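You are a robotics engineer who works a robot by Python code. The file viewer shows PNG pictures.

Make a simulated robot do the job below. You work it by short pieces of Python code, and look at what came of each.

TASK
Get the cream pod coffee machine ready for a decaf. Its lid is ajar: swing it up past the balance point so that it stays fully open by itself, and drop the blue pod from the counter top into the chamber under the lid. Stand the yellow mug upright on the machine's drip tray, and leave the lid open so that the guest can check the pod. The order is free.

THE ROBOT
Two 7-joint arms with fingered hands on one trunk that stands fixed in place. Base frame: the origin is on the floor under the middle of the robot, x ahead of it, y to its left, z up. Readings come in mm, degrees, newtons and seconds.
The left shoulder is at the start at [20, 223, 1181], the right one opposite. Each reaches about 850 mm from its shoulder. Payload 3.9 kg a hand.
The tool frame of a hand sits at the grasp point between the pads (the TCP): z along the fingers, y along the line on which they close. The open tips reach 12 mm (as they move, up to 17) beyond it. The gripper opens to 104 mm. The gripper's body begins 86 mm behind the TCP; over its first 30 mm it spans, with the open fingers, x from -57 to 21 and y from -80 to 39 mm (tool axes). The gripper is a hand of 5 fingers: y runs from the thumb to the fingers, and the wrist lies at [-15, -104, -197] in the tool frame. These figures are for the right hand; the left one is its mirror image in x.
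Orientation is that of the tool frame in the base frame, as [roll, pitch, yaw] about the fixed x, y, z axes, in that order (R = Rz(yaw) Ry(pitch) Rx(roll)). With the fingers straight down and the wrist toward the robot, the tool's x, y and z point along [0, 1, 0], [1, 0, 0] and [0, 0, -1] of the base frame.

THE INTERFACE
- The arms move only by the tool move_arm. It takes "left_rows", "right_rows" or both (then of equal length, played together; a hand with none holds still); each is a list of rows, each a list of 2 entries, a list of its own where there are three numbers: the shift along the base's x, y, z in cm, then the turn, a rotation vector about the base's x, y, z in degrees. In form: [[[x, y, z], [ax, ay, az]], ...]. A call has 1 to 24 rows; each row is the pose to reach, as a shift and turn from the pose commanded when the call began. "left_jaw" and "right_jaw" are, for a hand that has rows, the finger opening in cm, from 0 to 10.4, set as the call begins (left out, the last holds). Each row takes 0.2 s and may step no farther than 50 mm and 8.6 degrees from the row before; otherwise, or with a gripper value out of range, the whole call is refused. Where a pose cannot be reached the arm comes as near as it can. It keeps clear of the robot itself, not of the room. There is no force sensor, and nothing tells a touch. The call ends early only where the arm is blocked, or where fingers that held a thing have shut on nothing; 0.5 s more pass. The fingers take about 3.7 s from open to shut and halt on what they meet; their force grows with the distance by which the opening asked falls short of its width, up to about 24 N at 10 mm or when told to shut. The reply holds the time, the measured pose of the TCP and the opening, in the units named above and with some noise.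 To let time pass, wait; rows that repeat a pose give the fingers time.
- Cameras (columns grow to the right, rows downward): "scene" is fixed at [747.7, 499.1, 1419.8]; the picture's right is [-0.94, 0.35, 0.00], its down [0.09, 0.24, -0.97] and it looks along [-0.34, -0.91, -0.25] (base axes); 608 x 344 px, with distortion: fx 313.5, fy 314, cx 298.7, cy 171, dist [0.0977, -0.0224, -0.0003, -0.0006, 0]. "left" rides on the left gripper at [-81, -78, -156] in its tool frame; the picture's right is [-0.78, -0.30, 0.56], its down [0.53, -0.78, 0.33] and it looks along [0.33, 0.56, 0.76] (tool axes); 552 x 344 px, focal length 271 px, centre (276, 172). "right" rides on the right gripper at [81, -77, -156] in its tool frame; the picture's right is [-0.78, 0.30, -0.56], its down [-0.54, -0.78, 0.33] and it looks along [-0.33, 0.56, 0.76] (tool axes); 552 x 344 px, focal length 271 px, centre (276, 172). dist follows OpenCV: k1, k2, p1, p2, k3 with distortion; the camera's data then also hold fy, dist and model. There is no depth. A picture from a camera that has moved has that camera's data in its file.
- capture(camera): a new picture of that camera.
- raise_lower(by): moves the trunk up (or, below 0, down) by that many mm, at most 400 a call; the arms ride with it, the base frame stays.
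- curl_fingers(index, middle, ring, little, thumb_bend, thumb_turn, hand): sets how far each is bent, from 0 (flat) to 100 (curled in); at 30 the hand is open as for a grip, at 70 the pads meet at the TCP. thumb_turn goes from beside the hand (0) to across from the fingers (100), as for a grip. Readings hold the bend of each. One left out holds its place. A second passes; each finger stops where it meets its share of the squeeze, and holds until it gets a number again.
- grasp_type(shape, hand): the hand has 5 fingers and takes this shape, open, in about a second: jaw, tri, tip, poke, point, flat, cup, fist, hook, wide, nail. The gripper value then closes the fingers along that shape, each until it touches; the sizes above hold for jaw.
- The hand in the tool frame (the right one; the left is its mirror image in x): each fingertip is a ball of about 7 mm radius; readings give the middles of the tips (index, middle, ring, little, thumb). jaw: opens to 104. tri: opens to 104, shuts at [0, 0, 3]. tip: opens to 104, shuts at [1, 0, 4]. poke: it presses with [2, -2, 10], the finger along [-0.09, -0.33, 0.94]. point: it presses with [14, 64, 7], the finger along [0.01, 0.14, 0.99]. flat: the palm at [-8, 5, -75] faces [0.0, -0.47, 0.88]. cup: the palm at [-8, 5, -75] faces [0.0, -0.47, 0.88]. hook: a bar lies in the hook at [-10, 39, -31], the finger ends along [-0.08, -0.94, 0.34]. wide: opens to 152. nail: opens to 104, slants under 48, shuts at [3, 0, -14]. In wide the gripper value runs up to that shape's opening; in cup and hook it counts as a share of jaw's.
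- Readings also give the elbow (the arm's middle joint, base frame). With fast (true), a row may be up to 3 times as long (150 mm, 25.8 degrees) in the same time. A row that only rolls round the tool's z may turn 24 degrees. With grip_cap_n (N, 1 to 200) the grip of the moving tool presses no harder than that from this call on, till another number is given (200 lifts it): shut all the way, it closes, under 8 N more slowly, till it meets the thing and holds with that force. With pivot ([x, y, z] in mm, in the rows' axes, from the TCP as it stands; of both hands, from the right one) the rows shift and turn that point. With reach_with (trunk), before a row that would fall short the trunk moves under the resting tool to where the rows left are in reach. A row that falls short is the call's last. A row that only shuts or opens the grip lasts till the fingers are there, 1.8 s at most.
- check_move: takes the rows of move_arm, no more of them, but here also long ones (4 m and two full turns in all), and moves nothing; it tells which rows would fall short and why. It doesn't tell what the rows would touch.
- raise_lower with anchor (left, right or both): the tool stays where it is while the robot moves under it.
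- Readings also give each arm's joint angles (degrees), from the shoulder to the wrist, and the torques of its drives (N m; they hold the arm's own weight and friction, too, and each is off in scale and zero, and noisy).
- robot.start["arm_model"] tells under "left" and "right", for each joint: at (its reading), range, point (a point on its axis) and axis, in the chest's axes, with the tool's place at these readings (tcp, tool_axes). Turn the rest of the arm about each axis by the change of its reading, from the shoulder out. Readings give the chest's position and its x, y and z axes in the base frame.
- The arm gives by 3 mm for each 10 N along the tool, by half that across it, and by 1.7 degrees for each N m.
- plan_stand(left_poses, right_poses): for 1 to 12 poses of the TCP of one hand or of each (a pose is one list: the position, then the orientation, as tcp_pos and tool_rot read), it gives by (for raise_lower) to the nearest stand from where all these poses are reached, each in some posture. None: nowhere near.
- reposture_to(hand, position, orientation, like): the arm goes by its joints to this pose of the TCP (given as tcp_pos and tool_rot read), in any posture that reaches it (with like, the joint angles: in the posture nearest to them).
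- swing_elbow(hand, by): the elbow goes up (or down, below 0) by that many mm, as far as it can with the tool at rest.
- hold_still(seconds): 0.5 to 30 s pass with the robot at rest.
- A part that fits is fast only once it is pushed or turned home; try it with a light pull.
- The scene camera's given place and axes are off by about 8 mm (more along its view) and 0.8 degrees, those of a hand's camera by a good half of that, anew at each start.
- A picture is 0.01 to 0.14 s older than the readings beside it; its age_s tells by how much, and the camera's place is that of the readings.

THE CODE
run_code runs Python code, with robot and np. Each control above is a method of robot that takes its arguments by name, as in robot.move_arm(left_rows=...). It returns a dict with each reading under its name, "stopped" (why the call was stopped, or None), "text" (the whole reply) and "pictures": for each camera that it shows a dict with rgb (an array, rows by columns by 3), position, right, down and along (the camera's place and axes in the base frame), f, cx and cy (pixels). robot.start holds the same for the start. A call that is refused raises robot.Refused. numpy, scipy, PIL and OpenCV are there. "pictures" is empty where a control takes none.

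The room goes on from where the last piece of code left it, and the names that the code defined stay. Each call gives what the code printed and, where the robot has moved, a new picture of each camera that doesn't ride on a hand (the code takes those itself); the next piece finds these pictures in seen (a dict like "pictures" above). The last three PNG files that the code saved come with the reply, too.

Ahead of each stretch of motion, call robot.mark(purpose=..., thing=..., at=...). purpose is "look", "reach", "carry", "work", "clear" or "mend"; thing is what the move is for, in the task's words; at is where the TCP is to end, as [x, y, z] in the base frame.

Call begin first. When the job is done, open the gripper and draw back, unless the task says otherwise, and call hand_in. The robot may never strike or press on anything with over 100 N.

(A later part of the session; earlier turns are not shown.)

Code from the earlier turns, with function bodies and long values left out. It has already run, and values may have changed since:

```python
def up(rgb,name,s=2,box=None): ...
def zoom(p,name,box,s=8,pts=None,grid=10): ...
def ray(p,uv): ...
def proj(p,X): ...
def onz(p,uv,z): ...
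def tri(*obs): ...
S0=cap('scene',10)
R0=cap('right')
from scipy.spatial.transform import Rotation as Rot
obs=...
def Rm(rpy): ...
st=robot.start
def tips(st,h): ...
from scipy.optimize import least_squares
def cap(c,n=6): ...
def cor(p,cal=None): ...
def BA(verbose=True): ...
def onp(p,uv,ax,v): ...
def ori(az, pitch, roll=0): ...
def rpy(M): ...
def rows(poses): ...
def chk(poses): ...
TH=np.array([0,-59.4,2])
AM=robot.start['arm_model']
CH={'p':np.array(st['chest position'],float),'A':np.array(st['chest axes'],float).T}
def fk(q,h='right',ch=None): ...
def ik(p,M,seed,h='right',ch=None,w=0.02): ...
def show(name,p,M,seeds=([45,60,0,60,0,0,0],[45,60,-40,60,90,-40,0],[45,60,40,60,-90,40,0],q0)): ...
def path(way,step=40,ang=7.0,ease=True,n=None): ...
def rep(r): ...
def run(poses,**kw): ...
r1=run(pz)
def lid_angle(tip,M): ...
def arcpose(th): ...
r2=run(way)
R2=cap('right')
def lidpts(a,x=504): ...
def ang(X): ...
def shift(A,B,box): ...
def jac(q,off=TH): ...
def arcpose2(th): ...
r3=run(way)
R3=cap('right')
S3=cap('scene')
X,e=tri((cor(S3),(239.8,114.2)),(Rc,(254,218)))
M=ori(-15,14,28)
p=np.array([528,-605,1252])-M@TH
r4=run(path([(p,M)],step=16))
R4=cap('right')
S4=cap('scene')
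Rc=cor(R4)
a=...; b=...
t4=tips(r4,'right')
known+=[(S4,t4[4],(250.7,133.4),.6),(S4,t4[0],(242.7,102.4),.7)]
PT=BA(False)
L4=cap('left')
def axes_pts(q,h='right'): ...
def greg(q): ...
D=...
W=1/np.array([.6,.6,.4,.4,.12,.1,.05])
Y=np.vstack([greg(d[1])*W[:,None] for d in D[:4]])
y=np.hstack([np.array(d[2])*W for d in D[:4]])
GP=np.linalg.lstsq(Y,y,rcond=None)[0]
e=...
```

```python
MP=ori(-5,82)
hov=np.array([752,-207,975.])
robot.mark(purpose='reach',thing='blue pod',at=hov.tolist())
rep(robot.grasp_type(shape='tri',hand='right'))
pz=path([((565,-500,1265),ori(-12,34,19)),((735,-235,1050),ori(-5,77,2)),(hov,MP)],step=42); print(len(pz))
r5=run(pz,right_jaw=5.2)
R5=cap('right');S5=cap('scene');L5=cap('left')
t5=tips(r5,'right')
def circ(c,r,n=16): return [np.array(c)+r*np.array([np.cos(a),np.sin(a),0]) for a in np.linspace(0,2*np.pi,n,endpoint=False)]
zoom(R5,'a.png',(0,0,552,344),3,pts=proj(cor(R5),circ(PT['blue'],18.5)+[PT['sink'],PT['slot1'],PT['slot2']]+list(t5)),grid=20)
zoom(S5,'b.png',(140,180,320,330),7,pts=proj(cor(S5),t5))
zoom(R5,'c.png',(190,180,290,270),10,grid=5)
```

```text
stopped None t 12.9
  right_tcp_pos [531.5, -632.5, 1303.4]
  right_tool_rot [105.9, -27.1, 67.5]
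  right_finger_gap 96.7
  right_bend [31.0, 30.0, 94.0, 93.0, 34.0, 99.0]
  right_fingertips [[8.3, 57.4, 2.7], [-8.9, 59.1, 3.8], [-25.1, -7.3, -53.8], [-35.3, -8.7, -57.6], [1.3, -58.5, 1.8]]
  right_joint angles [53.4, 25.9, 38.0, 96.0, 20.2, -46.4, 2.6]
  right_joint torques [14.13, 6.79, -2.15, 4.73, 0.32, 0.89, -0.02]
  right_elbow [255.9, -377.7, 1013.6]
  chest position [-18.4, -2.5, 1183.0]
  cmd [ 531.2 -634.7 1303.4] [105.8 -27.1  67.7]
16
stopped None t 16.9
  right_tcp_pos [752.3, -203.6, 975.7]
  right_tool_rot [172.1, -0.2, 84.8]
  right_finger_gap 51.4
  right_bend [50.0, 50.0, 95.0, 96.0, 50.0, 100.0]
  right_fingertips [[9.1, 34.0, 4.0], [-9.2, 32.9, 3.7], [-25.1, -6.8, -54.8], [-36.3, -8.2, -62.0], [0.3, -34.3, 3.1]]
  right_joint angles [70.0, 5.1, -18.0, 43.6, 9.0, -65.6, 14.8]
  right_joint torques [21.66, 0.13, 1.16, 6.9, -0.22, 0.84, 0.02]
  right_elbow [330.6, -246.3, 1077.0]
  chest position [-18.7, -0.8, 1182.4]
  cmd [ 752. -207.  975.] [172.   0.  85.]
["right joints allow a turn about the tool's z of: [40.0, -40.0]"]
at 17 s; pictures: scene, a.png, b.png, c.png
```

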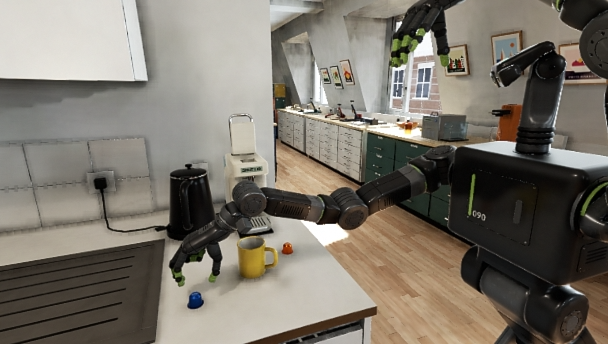

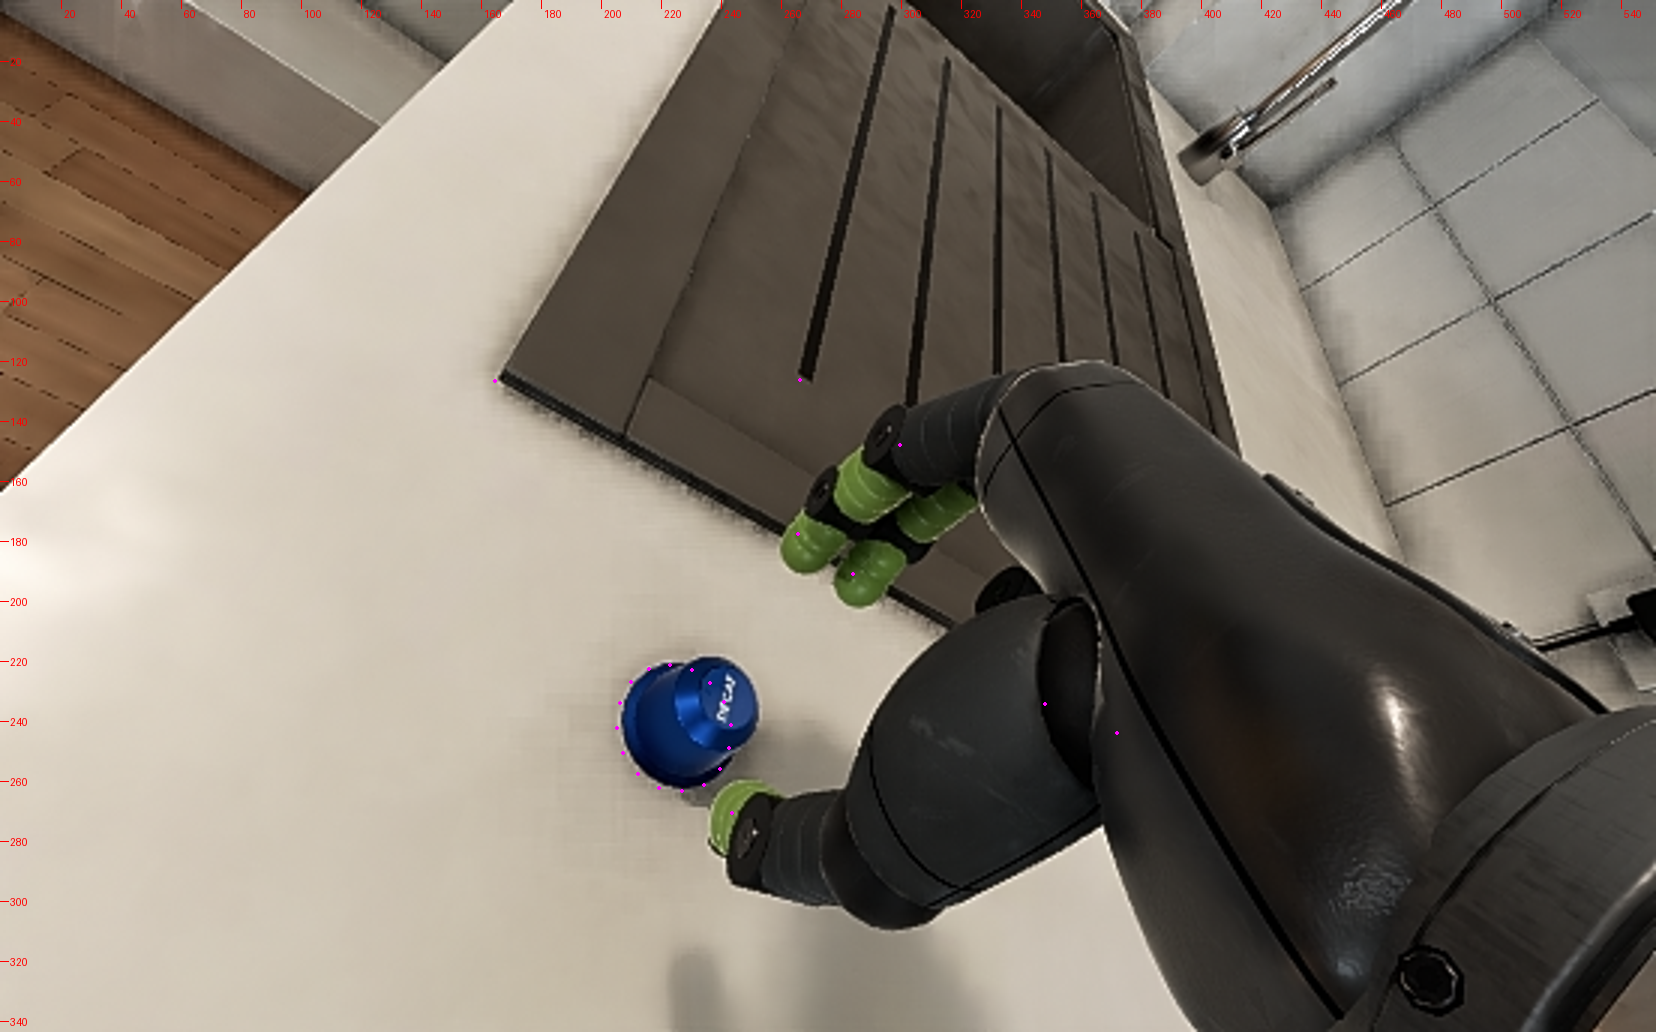

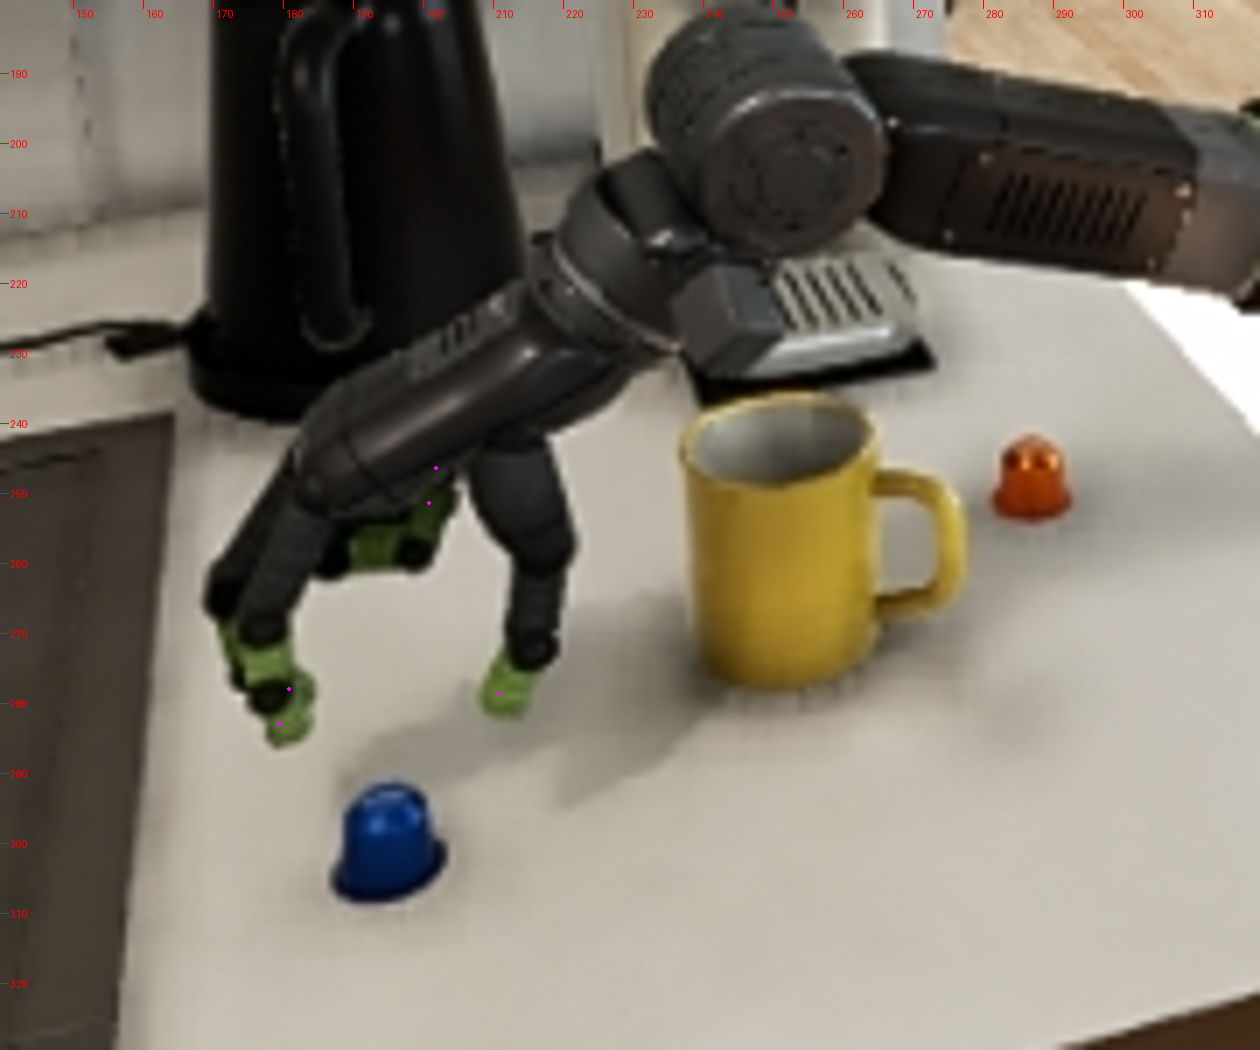

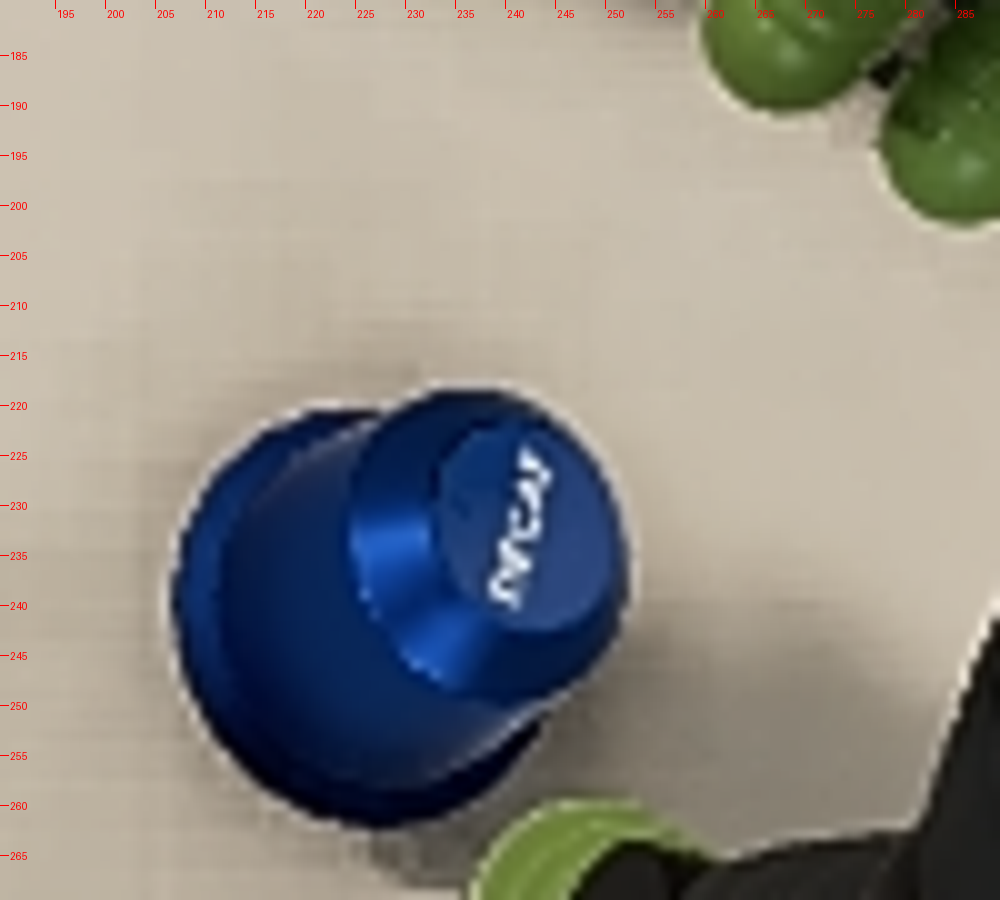

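```python
known+=[(S5,t5[4],(211.4,278.7),.6),(S5,t5[0],(180.2,283.1),.6),(R5,t5[0],(268,182),1.),(R5,t5[1],(285.8,193.5),1.),(R5,t5[4],(247.7,271.3),1.5)]
obs['blue'].append((R5,(225.8,241)));obs['sink'].append((R5,(165.7,125.3)));obs['slot1'].append((R5,(267.5,126)))
obs['podtop']=[(S0,(195.2,292.8)),(R5,(241.8,232))]
PT=BA()
Rc=cor(R5)
for z,uvs in [(PT['blue'][2],[(206.5,239),(227,262.3),(223,220.3),(243.5,252)]),(PT['blue'][2]+1,[(211.3,238),(227,258.3)]),(PT['podtop'][2]-5,[(224.3,232),(252.3,236),(236,218.3),(240,250.3)]),(PT['podtop'][2],[(233,231),(251,234),(240.5,221.5),(243,242.5)])]:
    print(z,[(onp(Rc,uv,2,z)[:2]-PT['blue'][:2]).round(1).tolist() for uv in uvs],[np.linalg.norm(onp(Rc,uv,2,z)[:2]-PT['blue'][:2]).round(1) for uv in uvs])
```

```text
cost 25.437838803319426 z 908.0789085891726 1.3524290047710747
scene [-1.04  1.64 -2.62 -0.77 -0.34  0.34]
left [ 4.68  1.37 -1.68 -0.32  0.04 -0.03]
right [ 4.15 -0.06  0.92  0.06  0.4   0.36]
sink [ 840.7 -116.5  909.8] [1.1 0.9 1.4] [[-0.4, -0.1], [0.0, 0.4], [-0.2, 0.0], [0.0, 0.2]]
corner [356.6 -45.7 907.3] [1.4 1.5 1.7] [[-0.2, -0.3], [-0.2, 0.2]]
blue [ 759.2 -205.6  909.1] [0.9 1.  1.5] [[0.2, 0.2], [0.2, 0.2], [-0.1, -0.1], [0.2, -0.1]]
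orange [ 479.3 -354.6  908.9] [1.2 1.6 1.7] [[0.1, -0.0], [0.1, 0.1], [0.1, -0.2]]
mugtop [ 604.3 -286.6  997.4] [1.3 1.4 1.8] [[0.3, -0.0], [-0.6, -0.1], [0.3, 0.4]]
trayA [ 604.6 -496.6  908.5] [1.5 2.  2.4] [[0.2, 0.2], [-0.1, -0.3], [-0.2, 0.1]]
trayB [ 485.  -495.4  909.9] [1.6 2.1 2.6] [[0.2, 0.1], [0.1, -0.1]]
slot1 [ 921.2 -218.4  910.2] [1.4 1.2 1.4] [[0.0, 0.0], [0.6, -0.1], [-0.0, -0.2], [-0.1, -0.1]]
slot2 [ 921.5 -273.2  910.1] [1.5 1.7 1.6] [[0.2, 0.2], [-0.1, -0.1], [0.2, -0.1]]
chA [ 570.9 -563.8 1158.6] [1.7 1.2 0.9] [[0.4, 0.0], [0.3, -0.3], [-0.0, 0.1]]
chB [ 522.6 -566.3 1155.1] [2.1 2.2 2.6] [[1.1, 0.7], [0.5, -0.4]]
chD [ 571.3 -612.1 1159.6] [2.1 1.7 0.9] [[0.1, 0.6], [0.0, -0.1]]
cab [ 849.8 -867.  1428.2] [2.1 2.1 1. ] [[-0.2, -0.5], [-0.2, 0.5], [-0.3, 0.1], [-0.4, 0.2], [0.2, -0.5], [0.2, 0.1]]
knob [ 743.3 -643.  1147.1] [2.2 1.8 1.1] [[-0.1, -0.8], [-0.1, 0.2]]
bail [ 545.7 -546.7 1264. ] [1.9 1.2 0.7] [[-0.0, 0.0], [0.0, -0.0]]
podtop [ 758.1 -204.8  938.3] [1.1 1.3 2.1] [[-0.4, -0.3], [-0.1, 0.1]]
[('scene', [0.0, 0.1]), ('scene', [-0.4, -0.0]), ('scene', [-0.1, 0.5]), ('scene', [0.3, -0.2]), ('scene', [0.5, -0.3]), ('scene', [-0.7, 0.2]), ('left', [0.6, 0.3]), ('left', [0.6, -1.5]), ('left', [-0.5, 0.3]), ('left', [1.0, 1.4]), ('right', [0.1, 2.7]), ('right', [1.1, 1.5]), ('right', [1.4, 2.0]), ('right', [3.3, -0.1]), ('scene', [-0.1, 0.1]), ('scene', [0.1, 0.1]), ('scene', [0.0, -0.1]), ('scene', [-0.6, 0.2]), ('scene', [-0.0, 0.0]), ('scene', [-0.1, -0.1]), ('right', [-0.7, -2.7]), ('right', [-0.3, -1.0]), ('right', [-1.9, 0.6])]
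909.1257536122359 [[-5.0, 17.4], [-17.1, -6.1], [17.0, 8.0], [-3.2, -19.2]] [np.float64(18.1), np.float64(18.2), np.float64(18.8), np.float64(19.5)]
910.1257536122359 [[-3.0, 13.9], [-14.3, -4.7]] [np.float64(14.2), np.float64(15.1)]
933.2556106900139 [[-4.5, 13.1], [2.1, -12.0], [10.8, 6.4], [-13.5, -3.9]] [np.float64(13.9), np.float64(12.2), np.float64(12.5), np.float64(14.1)]
938.2556106900139 [[-3.3, 8.3], [0.7, -7.8], [7.1, 4.0], [-8.8, -2.5]] [np.float64(9.0), np.float64(7.8), np.float64(8.1), np.float64(9.2)]
at 17 s; pictures: none, as the robot has not moved
```

```python
MP=ori(-5,84)
g=np.array([756.8,-208.3,927.])
robot.mark(purpose='reach',thing='blue pod',at=g.tolist())
run(path([(g,MP)],step=18))
r6=run([(g,MP)],right_jaw=0,grip_cap_n=8)
R6=cap('right');S6=cap('scene')
zoom(R6,'a.png',(180,150,360,300),6,grid=10)
zoom(S6,'b.png',(150,250,250,330),10)
```

```text
stopped None t 18.8
  right_tcp_pos [756.9, -205.4, 928.5]
  right_tool_rot [173.8, -0.1, 84.8]
  right_finger_gap 51.4
  right_bend [50.0, 50.0, 95.0, 96.0, 50.0, 100.0]
  right_fingertips [[9.1, 34.0, 4.0], [-9.2, 32.9, 3.7], [-25.1, -6.8, -54.8], [-36.3, -8.2, -62.0], [0.3, -34.3, 3.1]]
  right_joint angles [70.0, 4.0, -18.0, 34.7, 9.0, -58.7, 13.9]
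  right_joint torques [22.0, -0.08, 0.8, 7.04, -0.12, 0.69, -0.03]
  right_elbow [328.4, -240.7, 1075.9]
  chest position [-18.5, -0.7, 1182.4]
  cmd [ 756.8 -208.3  927. ] [174.   0.  85.]
["right joints allow a turn about the tool's z of: [30.0, -30.0]"]
stopped None t 20.9
  right_tcp_pos [756.8, -205.5, 928.9]
  right_tool_rot [173.8, -0.2, 84.8]
  right_finger_gap 19.2
  right_bend [63.0, 64.0, 99.0, 100.0, 60.0, 100.0]
  right_fingertips [[9.1, 14.9, 4.7], [-9.3, 15.4, 4.3], [-24.9, -6.9, -61.1], [-35.6, -7.9, -67.2], [-0.7, -21.9, 3.3]]
  right_joint angles [70.0, 4.0, -18.0, 34.7, 9.0, -58.7, 13.9]
  right_joint torques [21.18, -0.37, 0.89, 6.92, -0.14, 0.62, 0.0]
  right_elbow [328.4, -240.7, 1075.9]
  chest position [-18.7, -0.7, 1182.4]
  cmd [ 756.8 -208.3  927. ] [174.   0.  85.]
["right joints allow a turn about the tool's z of: [30.0, -30.0]"]
at 21 s; pictures: scene, a.png, b.png
```

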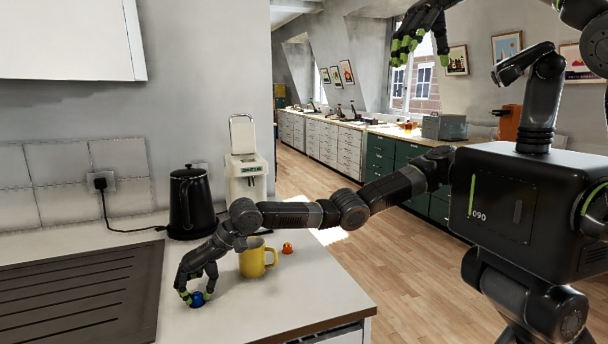

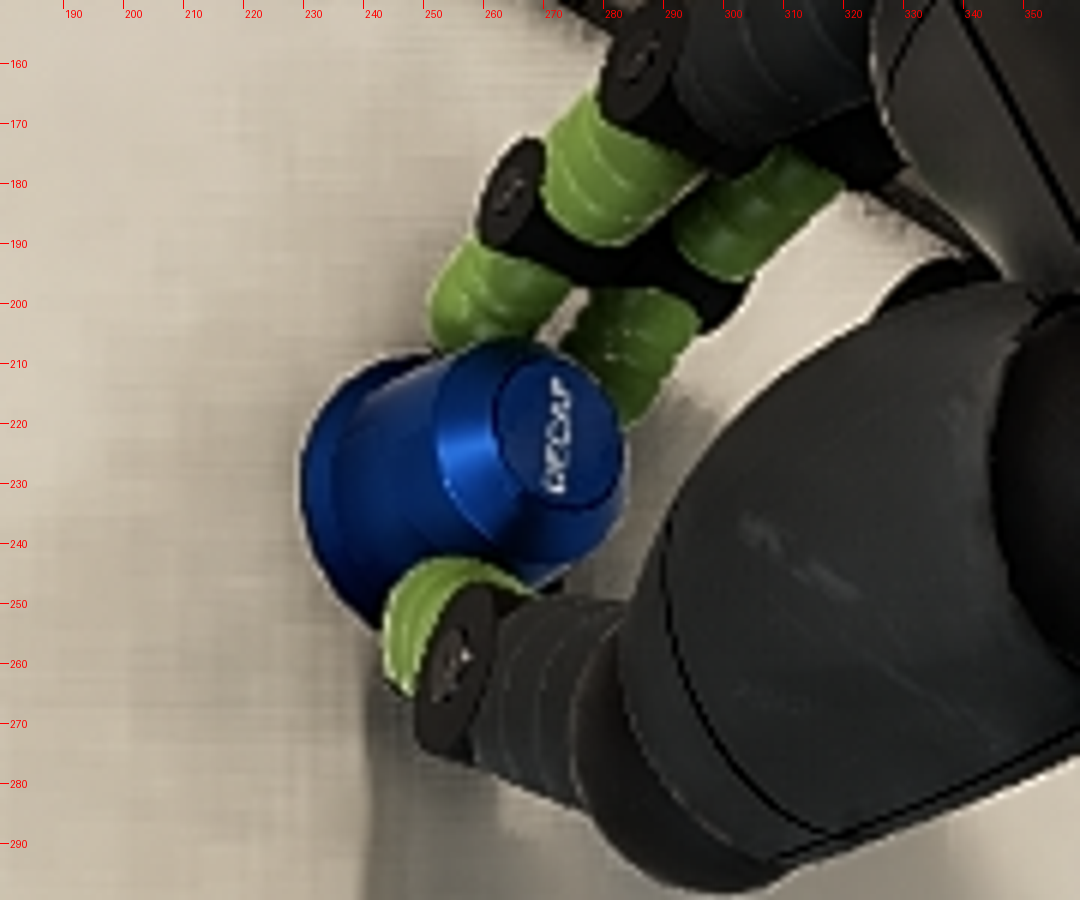

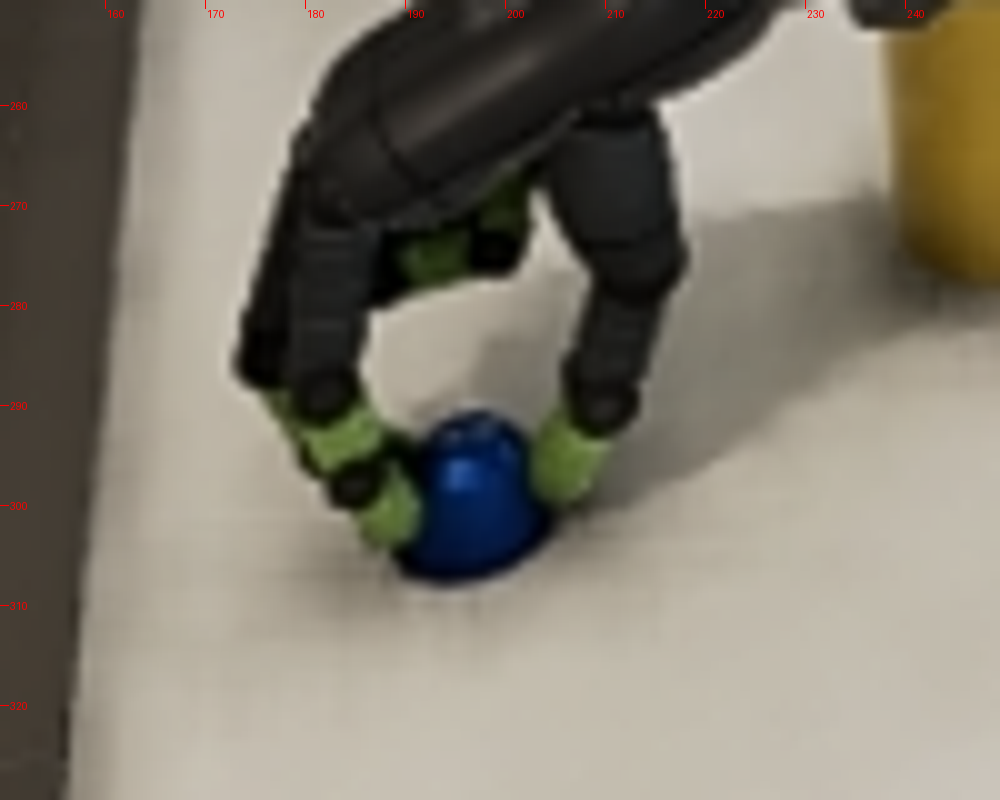

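```python
MC=Rot.from_euler('x',-5,degrees=True).as_matrix()@ori(-4,84)
print(MC.round(3))
hc=np.array([548,-586,1206.])
way=[(g+[-2,0,45],MP),((690,-295,1135),MP),((575,-485,1216),MC),(hc,MC)]
pz=path(way,step=40);print(len(pz)); c=chk(pz)
if 'every row' in c['text']:
    robot.mark(purpose='carry',thing='blue pod',at=hc.tolist())
    r7=run(pz)
    R7=cap('right');S7=cap('scene');t7=tips(r7,'right')
    chm=[(571,-564,1158.5),(521,-564,1158.5),(521,-614,1158.5),(571,-614,1158.5)]
    zoom(R7,'a.png',(0,0,552,344),3,pts=proj(cor(R7),chm),grid=20)
    zoom(S7,'b.png',(205,90,305,190),10,pts=proj(cor(S7),chm+list(t7)))
    zoom(R7,'c.png',(170,170,310,310),7,grid=10)
```

```text
[[ 0.07   0.992  0.104]
 [ 0.994 -0.06  -0.094]
 [-0.087  0.11  -0.99 ]]
16
every row is in reach
right fingertips at the last pose, as now bent (base frame): [[564.0, -577.0, 1204.0], [563.0, -595.0, 1206.0], [533.0, -603.0, 1269.0], [531.0, -613.0, 1276.0], [527.0, -583.0, 1202.0]]
stopped None t 24.7
  right_tcp_pos [549.8, -584.3, 1206.3]
  right_tool_rot [174.1, 4.8, 86.3]
  right_finger_gap 18.1
  right_bend [63.0, 64.0, 100.0, 100.0, 61.0, 100.0]
  right_fingertips [[9.1, 14.9, 4.7], [-9.3, 15.4, 4.3], [-25.4, -3.8, -66.8], [-36.7, -4.4, -70.5], [0.3, -20.8, 2.7]]
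  right_joint angles [85.2, 43.6, -1.2, 56.1, 27.8, -100.3, -24.3]
  right_joint torques [15.41, 0.7, 0.59, 5.38, 0.14, 0.79, 0.05]
  right_elbow [260.1, -451.1, 1174.1]
  chest position [-19.2, -2.6, 1181.7]
  cmd [ 548. -586. 1206.] [173.7   5.   86. ]
["right joints allow a turn about the tool's z of: [110.0, -30.0]"]
at 25 s; pictures: scene, a.png, b.png, c.png
```

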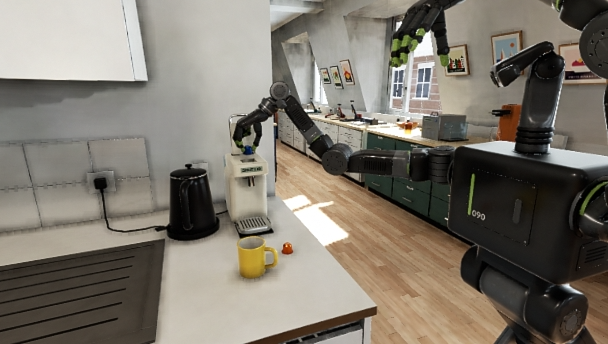

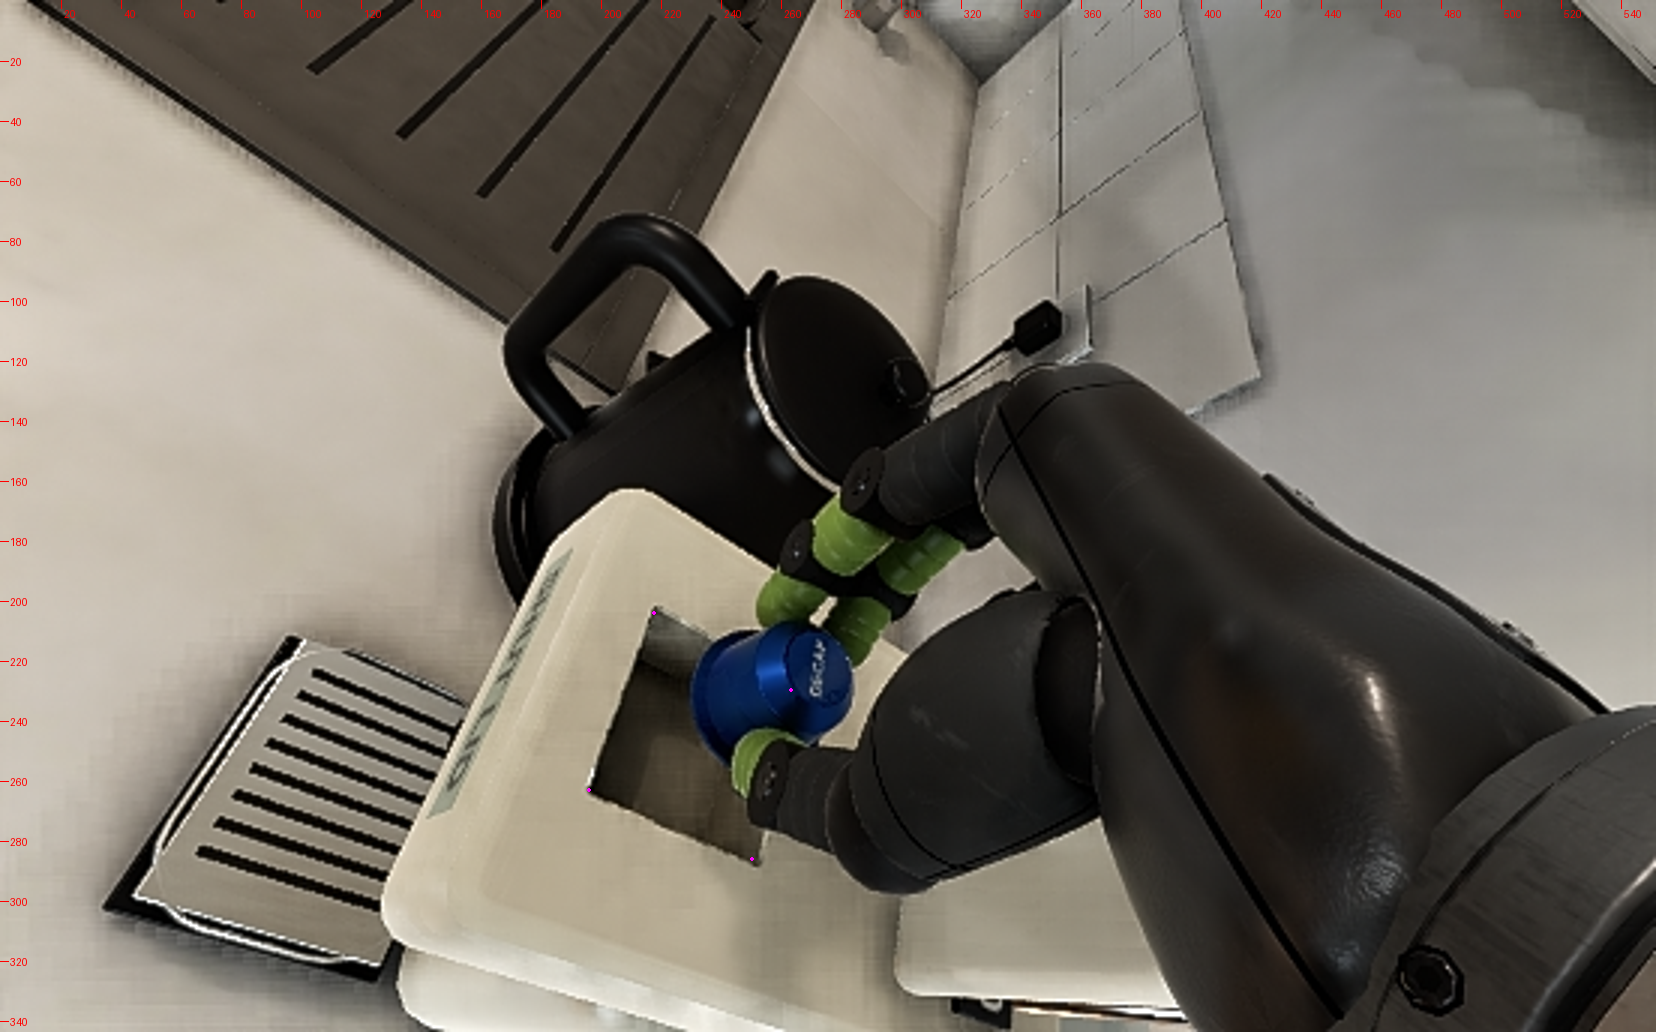

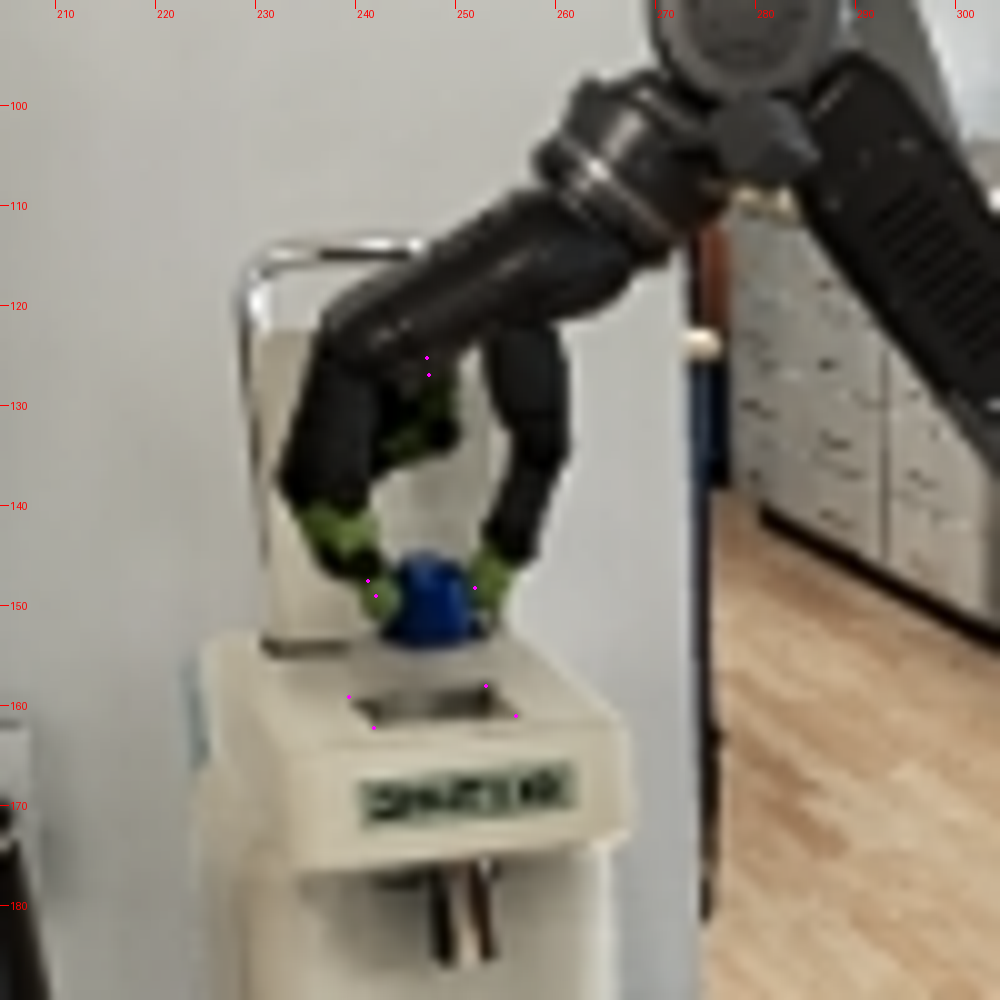

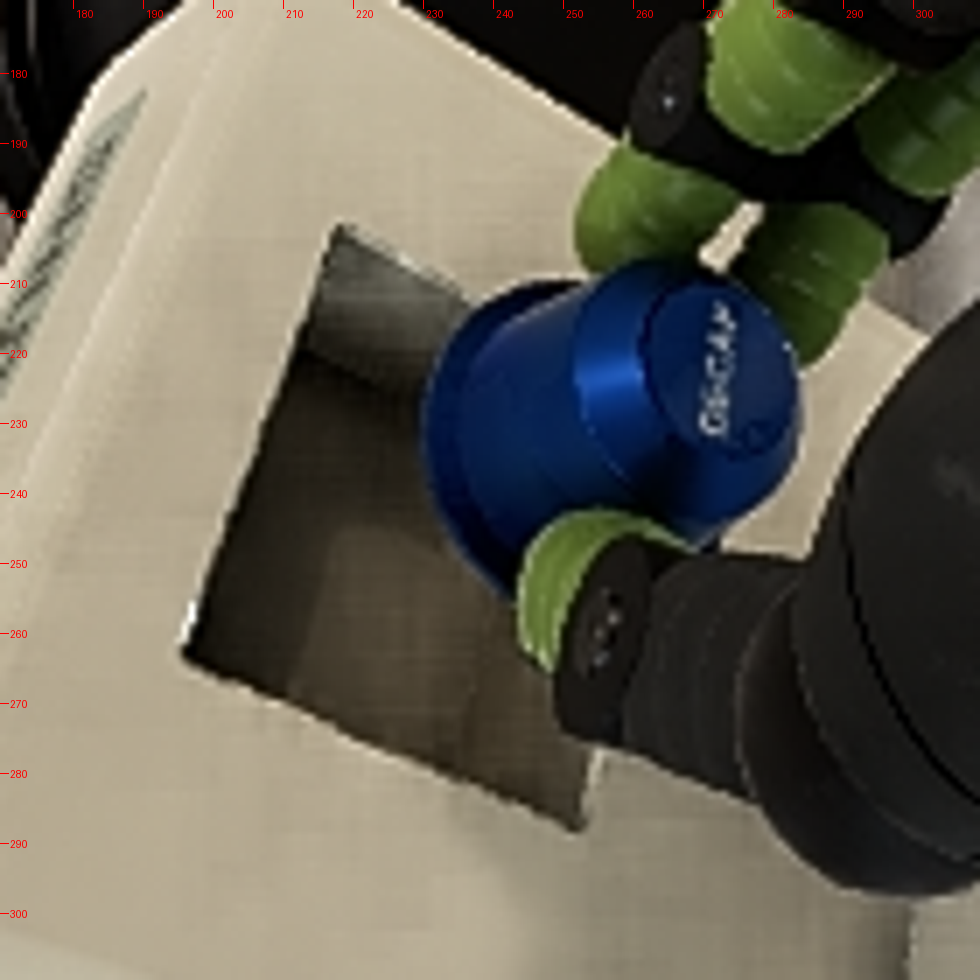

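```python
obs['chA'].append((R7,(217.5,201.3)));obs['chB']=[(R0,(272.4,186.3)),(R7,(195,263.5))]
obs['trayA'].append((R7,(96,211)));obs['trayB'].append((R7,(34,301.8)))
obs['s1']=[(S0,(243.2,228.2)),(R0,(222.3,181)),(R7,(104,223.3))]
obs['s8']=[(S0,(264.8,224.5)),(R0,(210.6,203.7)),(R7,(65.5,283))]
known+=[(S7,t7[4],(252.5,148.6),.8),(S7,t7[0],(242.6,149.4),.8)]
PT=BA(False)
Rc=cor(R7); zt=PT['chA'][2]
cs=[onp(Rc,uv,2,zt) for uv in [(217.5,201.3),(195,263.5),(252.8,288.5)]]; print(cs,(cs[0]+cs[2])/2)
print('floor',onp(Rc,(212,219.5),0,cs[0][0]),onp(Rc,(235,280),1,cs[2][1]))
# pod from the hand camera: flange 20.5 mm under the TCP, top 9.5 above
zz=r7['right_tcp_pos'][2]
pt=onp(Rc,(272,222.3),2,zz+9.3); print('pod top',pt)
fl=np.array([onp(Rc,uv,2,zz-19.5-d) for uv,d in [((229.8,230),1.5),((247,209.7),.7),((241,254),.3),((235,215.5),1.3),((233,244),1)]])
s=least_squares(lambda c:np.linalg.norm(fl[:,:2]-c,axis=1)-18.5,[545,-585]);print('flange',s.x,s.fun.round(1))
print(t7.round(1))
print('lid side',[onp(Rc,uv,0,503).tolist() for uv in [(305,331.5),(388,334),(298,322)]])
```

```text
cost 28.873862113256717 z 908.354046631682 1.3099267966186983
scene [ 0.75  1.4  -2.43 -0.78 -0.47  0.33]
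left [ 4.66  1.2  -1.24 -0.36  0.03 -0.13]
right [ 3.86  0.16 -0.35  0.12  0.44  0.32]
sink [ 840.4 -115.9  910. ] [1.  0.9 1.4] [[-0.4, -0.1], [0.1, 0.4], [-0.2, 0.2], [0.0, 0.1]]
corner [356.7 -45.9 907.7] [1.4 1.5 1.6] [[-0.2, -0.3], [-0.2, 0.3]]
blue [ 758.8 -205.2  909.4] [0.9 1.  1.5] [[0.4, 0.1], [0.3, 0.3], [-0.1, 0.1], [0.1, -0.3]]
orange [ 479.7 -354.2  909.2] [1.1 1.5 1.6] [[0.2, 0.0], [0.1, 0.2], [0.2, -0.4]]
mugtop [ 604.5 -286.1  997.8] [1.3 1.4 1.8] [[0.4, 0.0], [-0.6, -0.1], [0.3, 0.4]]
trayA [ 606.4 -496.   909.1] [1.  1.2 2. ] [[-0.1, 0.2], [-0.4, -0.6], [-0.0, -0.4], [-0.1, 0.7]]
trayB [ 486.4 -495.5  909.5] [0.8 1.2 2.3] [[0.0, 0.3], [0.3, -0.4], [-0.0, 0.2]]
slot1 [ 921.2 -217.8  910.4] [1.3 1.2 1.4] [[0.0, -0.1], [0.7, -0.2], [0.0, -0.0], [-0.2, -0.2]]
slot2 [ 921.7 -272.3  910.5] [1.4 1.6 1.6] [[0.2, 0.2], [-0.1, -0.1], [0.2, -0.1]]
chA [ 572.8 -563.7 1157.7] [0.8 0.8 0.8] [[0.1, 0.3], [0.2, -0.7], [-0.7, -0.1], [0.4, 0.7]]
chB [ 520.7 -564.5 1155.3] [1.7 2.1 4.9] [[-0.1, -0.1], [0.0, 0.0]]
chD [ 572.  -612.4 1158.9] [2.  1.7 0.9] [[0.1, 0.8], [0.0, -0.2]]
cab [ 851.4 -867.9 1428.9] [1.9 1.9 0.9] [[-0.3, -0.7], [-0.2, 0.6], [-0.3, 0.1], [-0.4, 0.2], [0.2, -0.6], [0.2, 0.1]]
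knob [ 744.2 -643.2 1146.6] [2.1 1.7 1.1] [[-0.1, -0.7], [-0.1, 0.2]]
bail [ 546.4 -546.5 1263.8] [1.9 1.2 0.7] [[-0.0, 0.1], [0.0, -0.0]]
podtop [ 757.9 -204.8  937.9] [1.1 1.3 2. ] [[-0.3, -0.2], [-0.1, 0.1]]
s1 [ 588.1 -511.5  935.4] [1.  1.2 2.2] [[0.1, 0.2], [0.3, -0.2], [-0.1, 0.1]]
s8 [ 510.2 -511.1  935.7] [0.8 1.1 2.4] [[0.4, 0.3], [0.5, -0.1], [-0.1, -0.0]]
[array([ 573.2, -563.1, 1157.7]), array([ 520.1, -563.5, 1157.7]), array([ 519.7, -617.5, 1157.7])] [ 546.45 -590.3  1157.7 ]
floor [ 573.2 -577.9 1123.2] [ 529.7 -617.5 1126.7]
pod top [ 546.3 -581.5 1215.6]
flange [ 547.30977074 -586.1491615 ] [-0.  -0.1 -0.   0.1 -0. ]
[[ 565.6 -576.5 1202.4]
 [ 564.9 -594.8 1204.4]
 [ 537.9 -603.4 1274.2]
 [ 536.2 -614.2 1278.8]
 [ 529.4 -583.1 1201.5]]
lid side [[503.0, -678.4, 1160.5], [503.0, -678.6, 1237.5], [503.0, -648.6, 1181.5]]
at 25 s; pictures: none, as the robot has not moved
```

```python
MC2=Rot.from_euler('x',-1,degrees=True).as_matrix()@ori(-4,84)
d=hc+np.array([-0.4,-6.2,-32.5])
robot.mark(purpose='carry',thing='blue pod',at=d.tolist())
r8=run(path([(d+[0,0.5,16],MC2),(d,MC2)],step=11))
print(tips(r8,'right').round(1))
assert not r8['stopped'] and np.linalg.norm(np.array(r8['right_tcp_pos'])[:2]-[549.4,-590.5])<4
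robot.mark(purpose='clear',thing='blue pod',at=d.tolist())
r9=run([(d,MC2)],right_jaw=4.0)
R9=cap('right');S9=cap('scene')
zoom(R9,'a.png',(0,0,552,344),3,grid=20)
zoom(S9,'b.png',(205,90,305,190),10)
```

```text
stopped None t 26.1
  right_tcp_pos [546.0, -592.2, 1175.2]
  right_tool_rot [174.0, 1.0, 86.0]
  right_finger_gap 18.1
  right_bend [63.0, 64.0, 100.0, 100.0, 61.0, 100.0]
  right_fingertips [[9.1, 14.9, 4.7], [-9.3, 15.4, 4.3], [-25.4, -3.8, -66.8], [-36.7, -4.4, -70.5], [0.3, -20.8, 2.7]]
  right_joint angles [80.0, 44.6, 2.9, 56.7, 30.4, -99.1, -23.4]
  right_joint torques [15.07, 2.77, 0.8, 5.7, 0.39, 0.62, 0.07]
  right_elbow [250.5, -454.5, 1150.0]
  chest position [-19.2, -2.7, 1181.7]
  cmd [ 547.6 -592.2 1173.5] [173.9   1.   86. ]
["right joints allow a turn about the tool's z of: [110.0, -30.0]"]
[[ 561.9 -584.2 1171.9]
 [ 561.1 -602.6 1172.7]
 [ 533.6 -615.6 1241.7]
 [ 531.8 -626.8 1245.5]
 [ 525.7 -590.6 1170.3]]
stopped None t 27.8
  right_tcp_pos [546.0, -592.3, 1175.3]
  right_tool_rot [174.2, 1.0, 86.1]
  right_finger_gap 40.0
  right_bend [55.0, 55.0, 95.0, 97.0, 54.0, 100.0]
  right_fingertips [[10.0, 26.3, 4.1], [-8.8, 26.8, 4.3], [-24.8, -6.7, -56.6], [-36.7, -7.5, -63.2], [-0.5, -28.0, 2.7]]
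  right_joint angles [80.2, 44.6, 2.8, 56.4, 30.4, -99.1, -23.6]
  right_joint torques [14.81, 1.48, 0.61, 4.74, 0.33, 0.41, 0.02]
  right_elbow [248.9, -452.5, 1149.7]
  chest position [-19.4, -2.6, 1181.7]
  cmd [ 547.6 -592.2 1173.5] [173.9   1.   86. ]
["right joints allow a turn about the tool's z of: [110.0, -30.0]"]
at 28 s; pictures: scene, a.png, b.png
```

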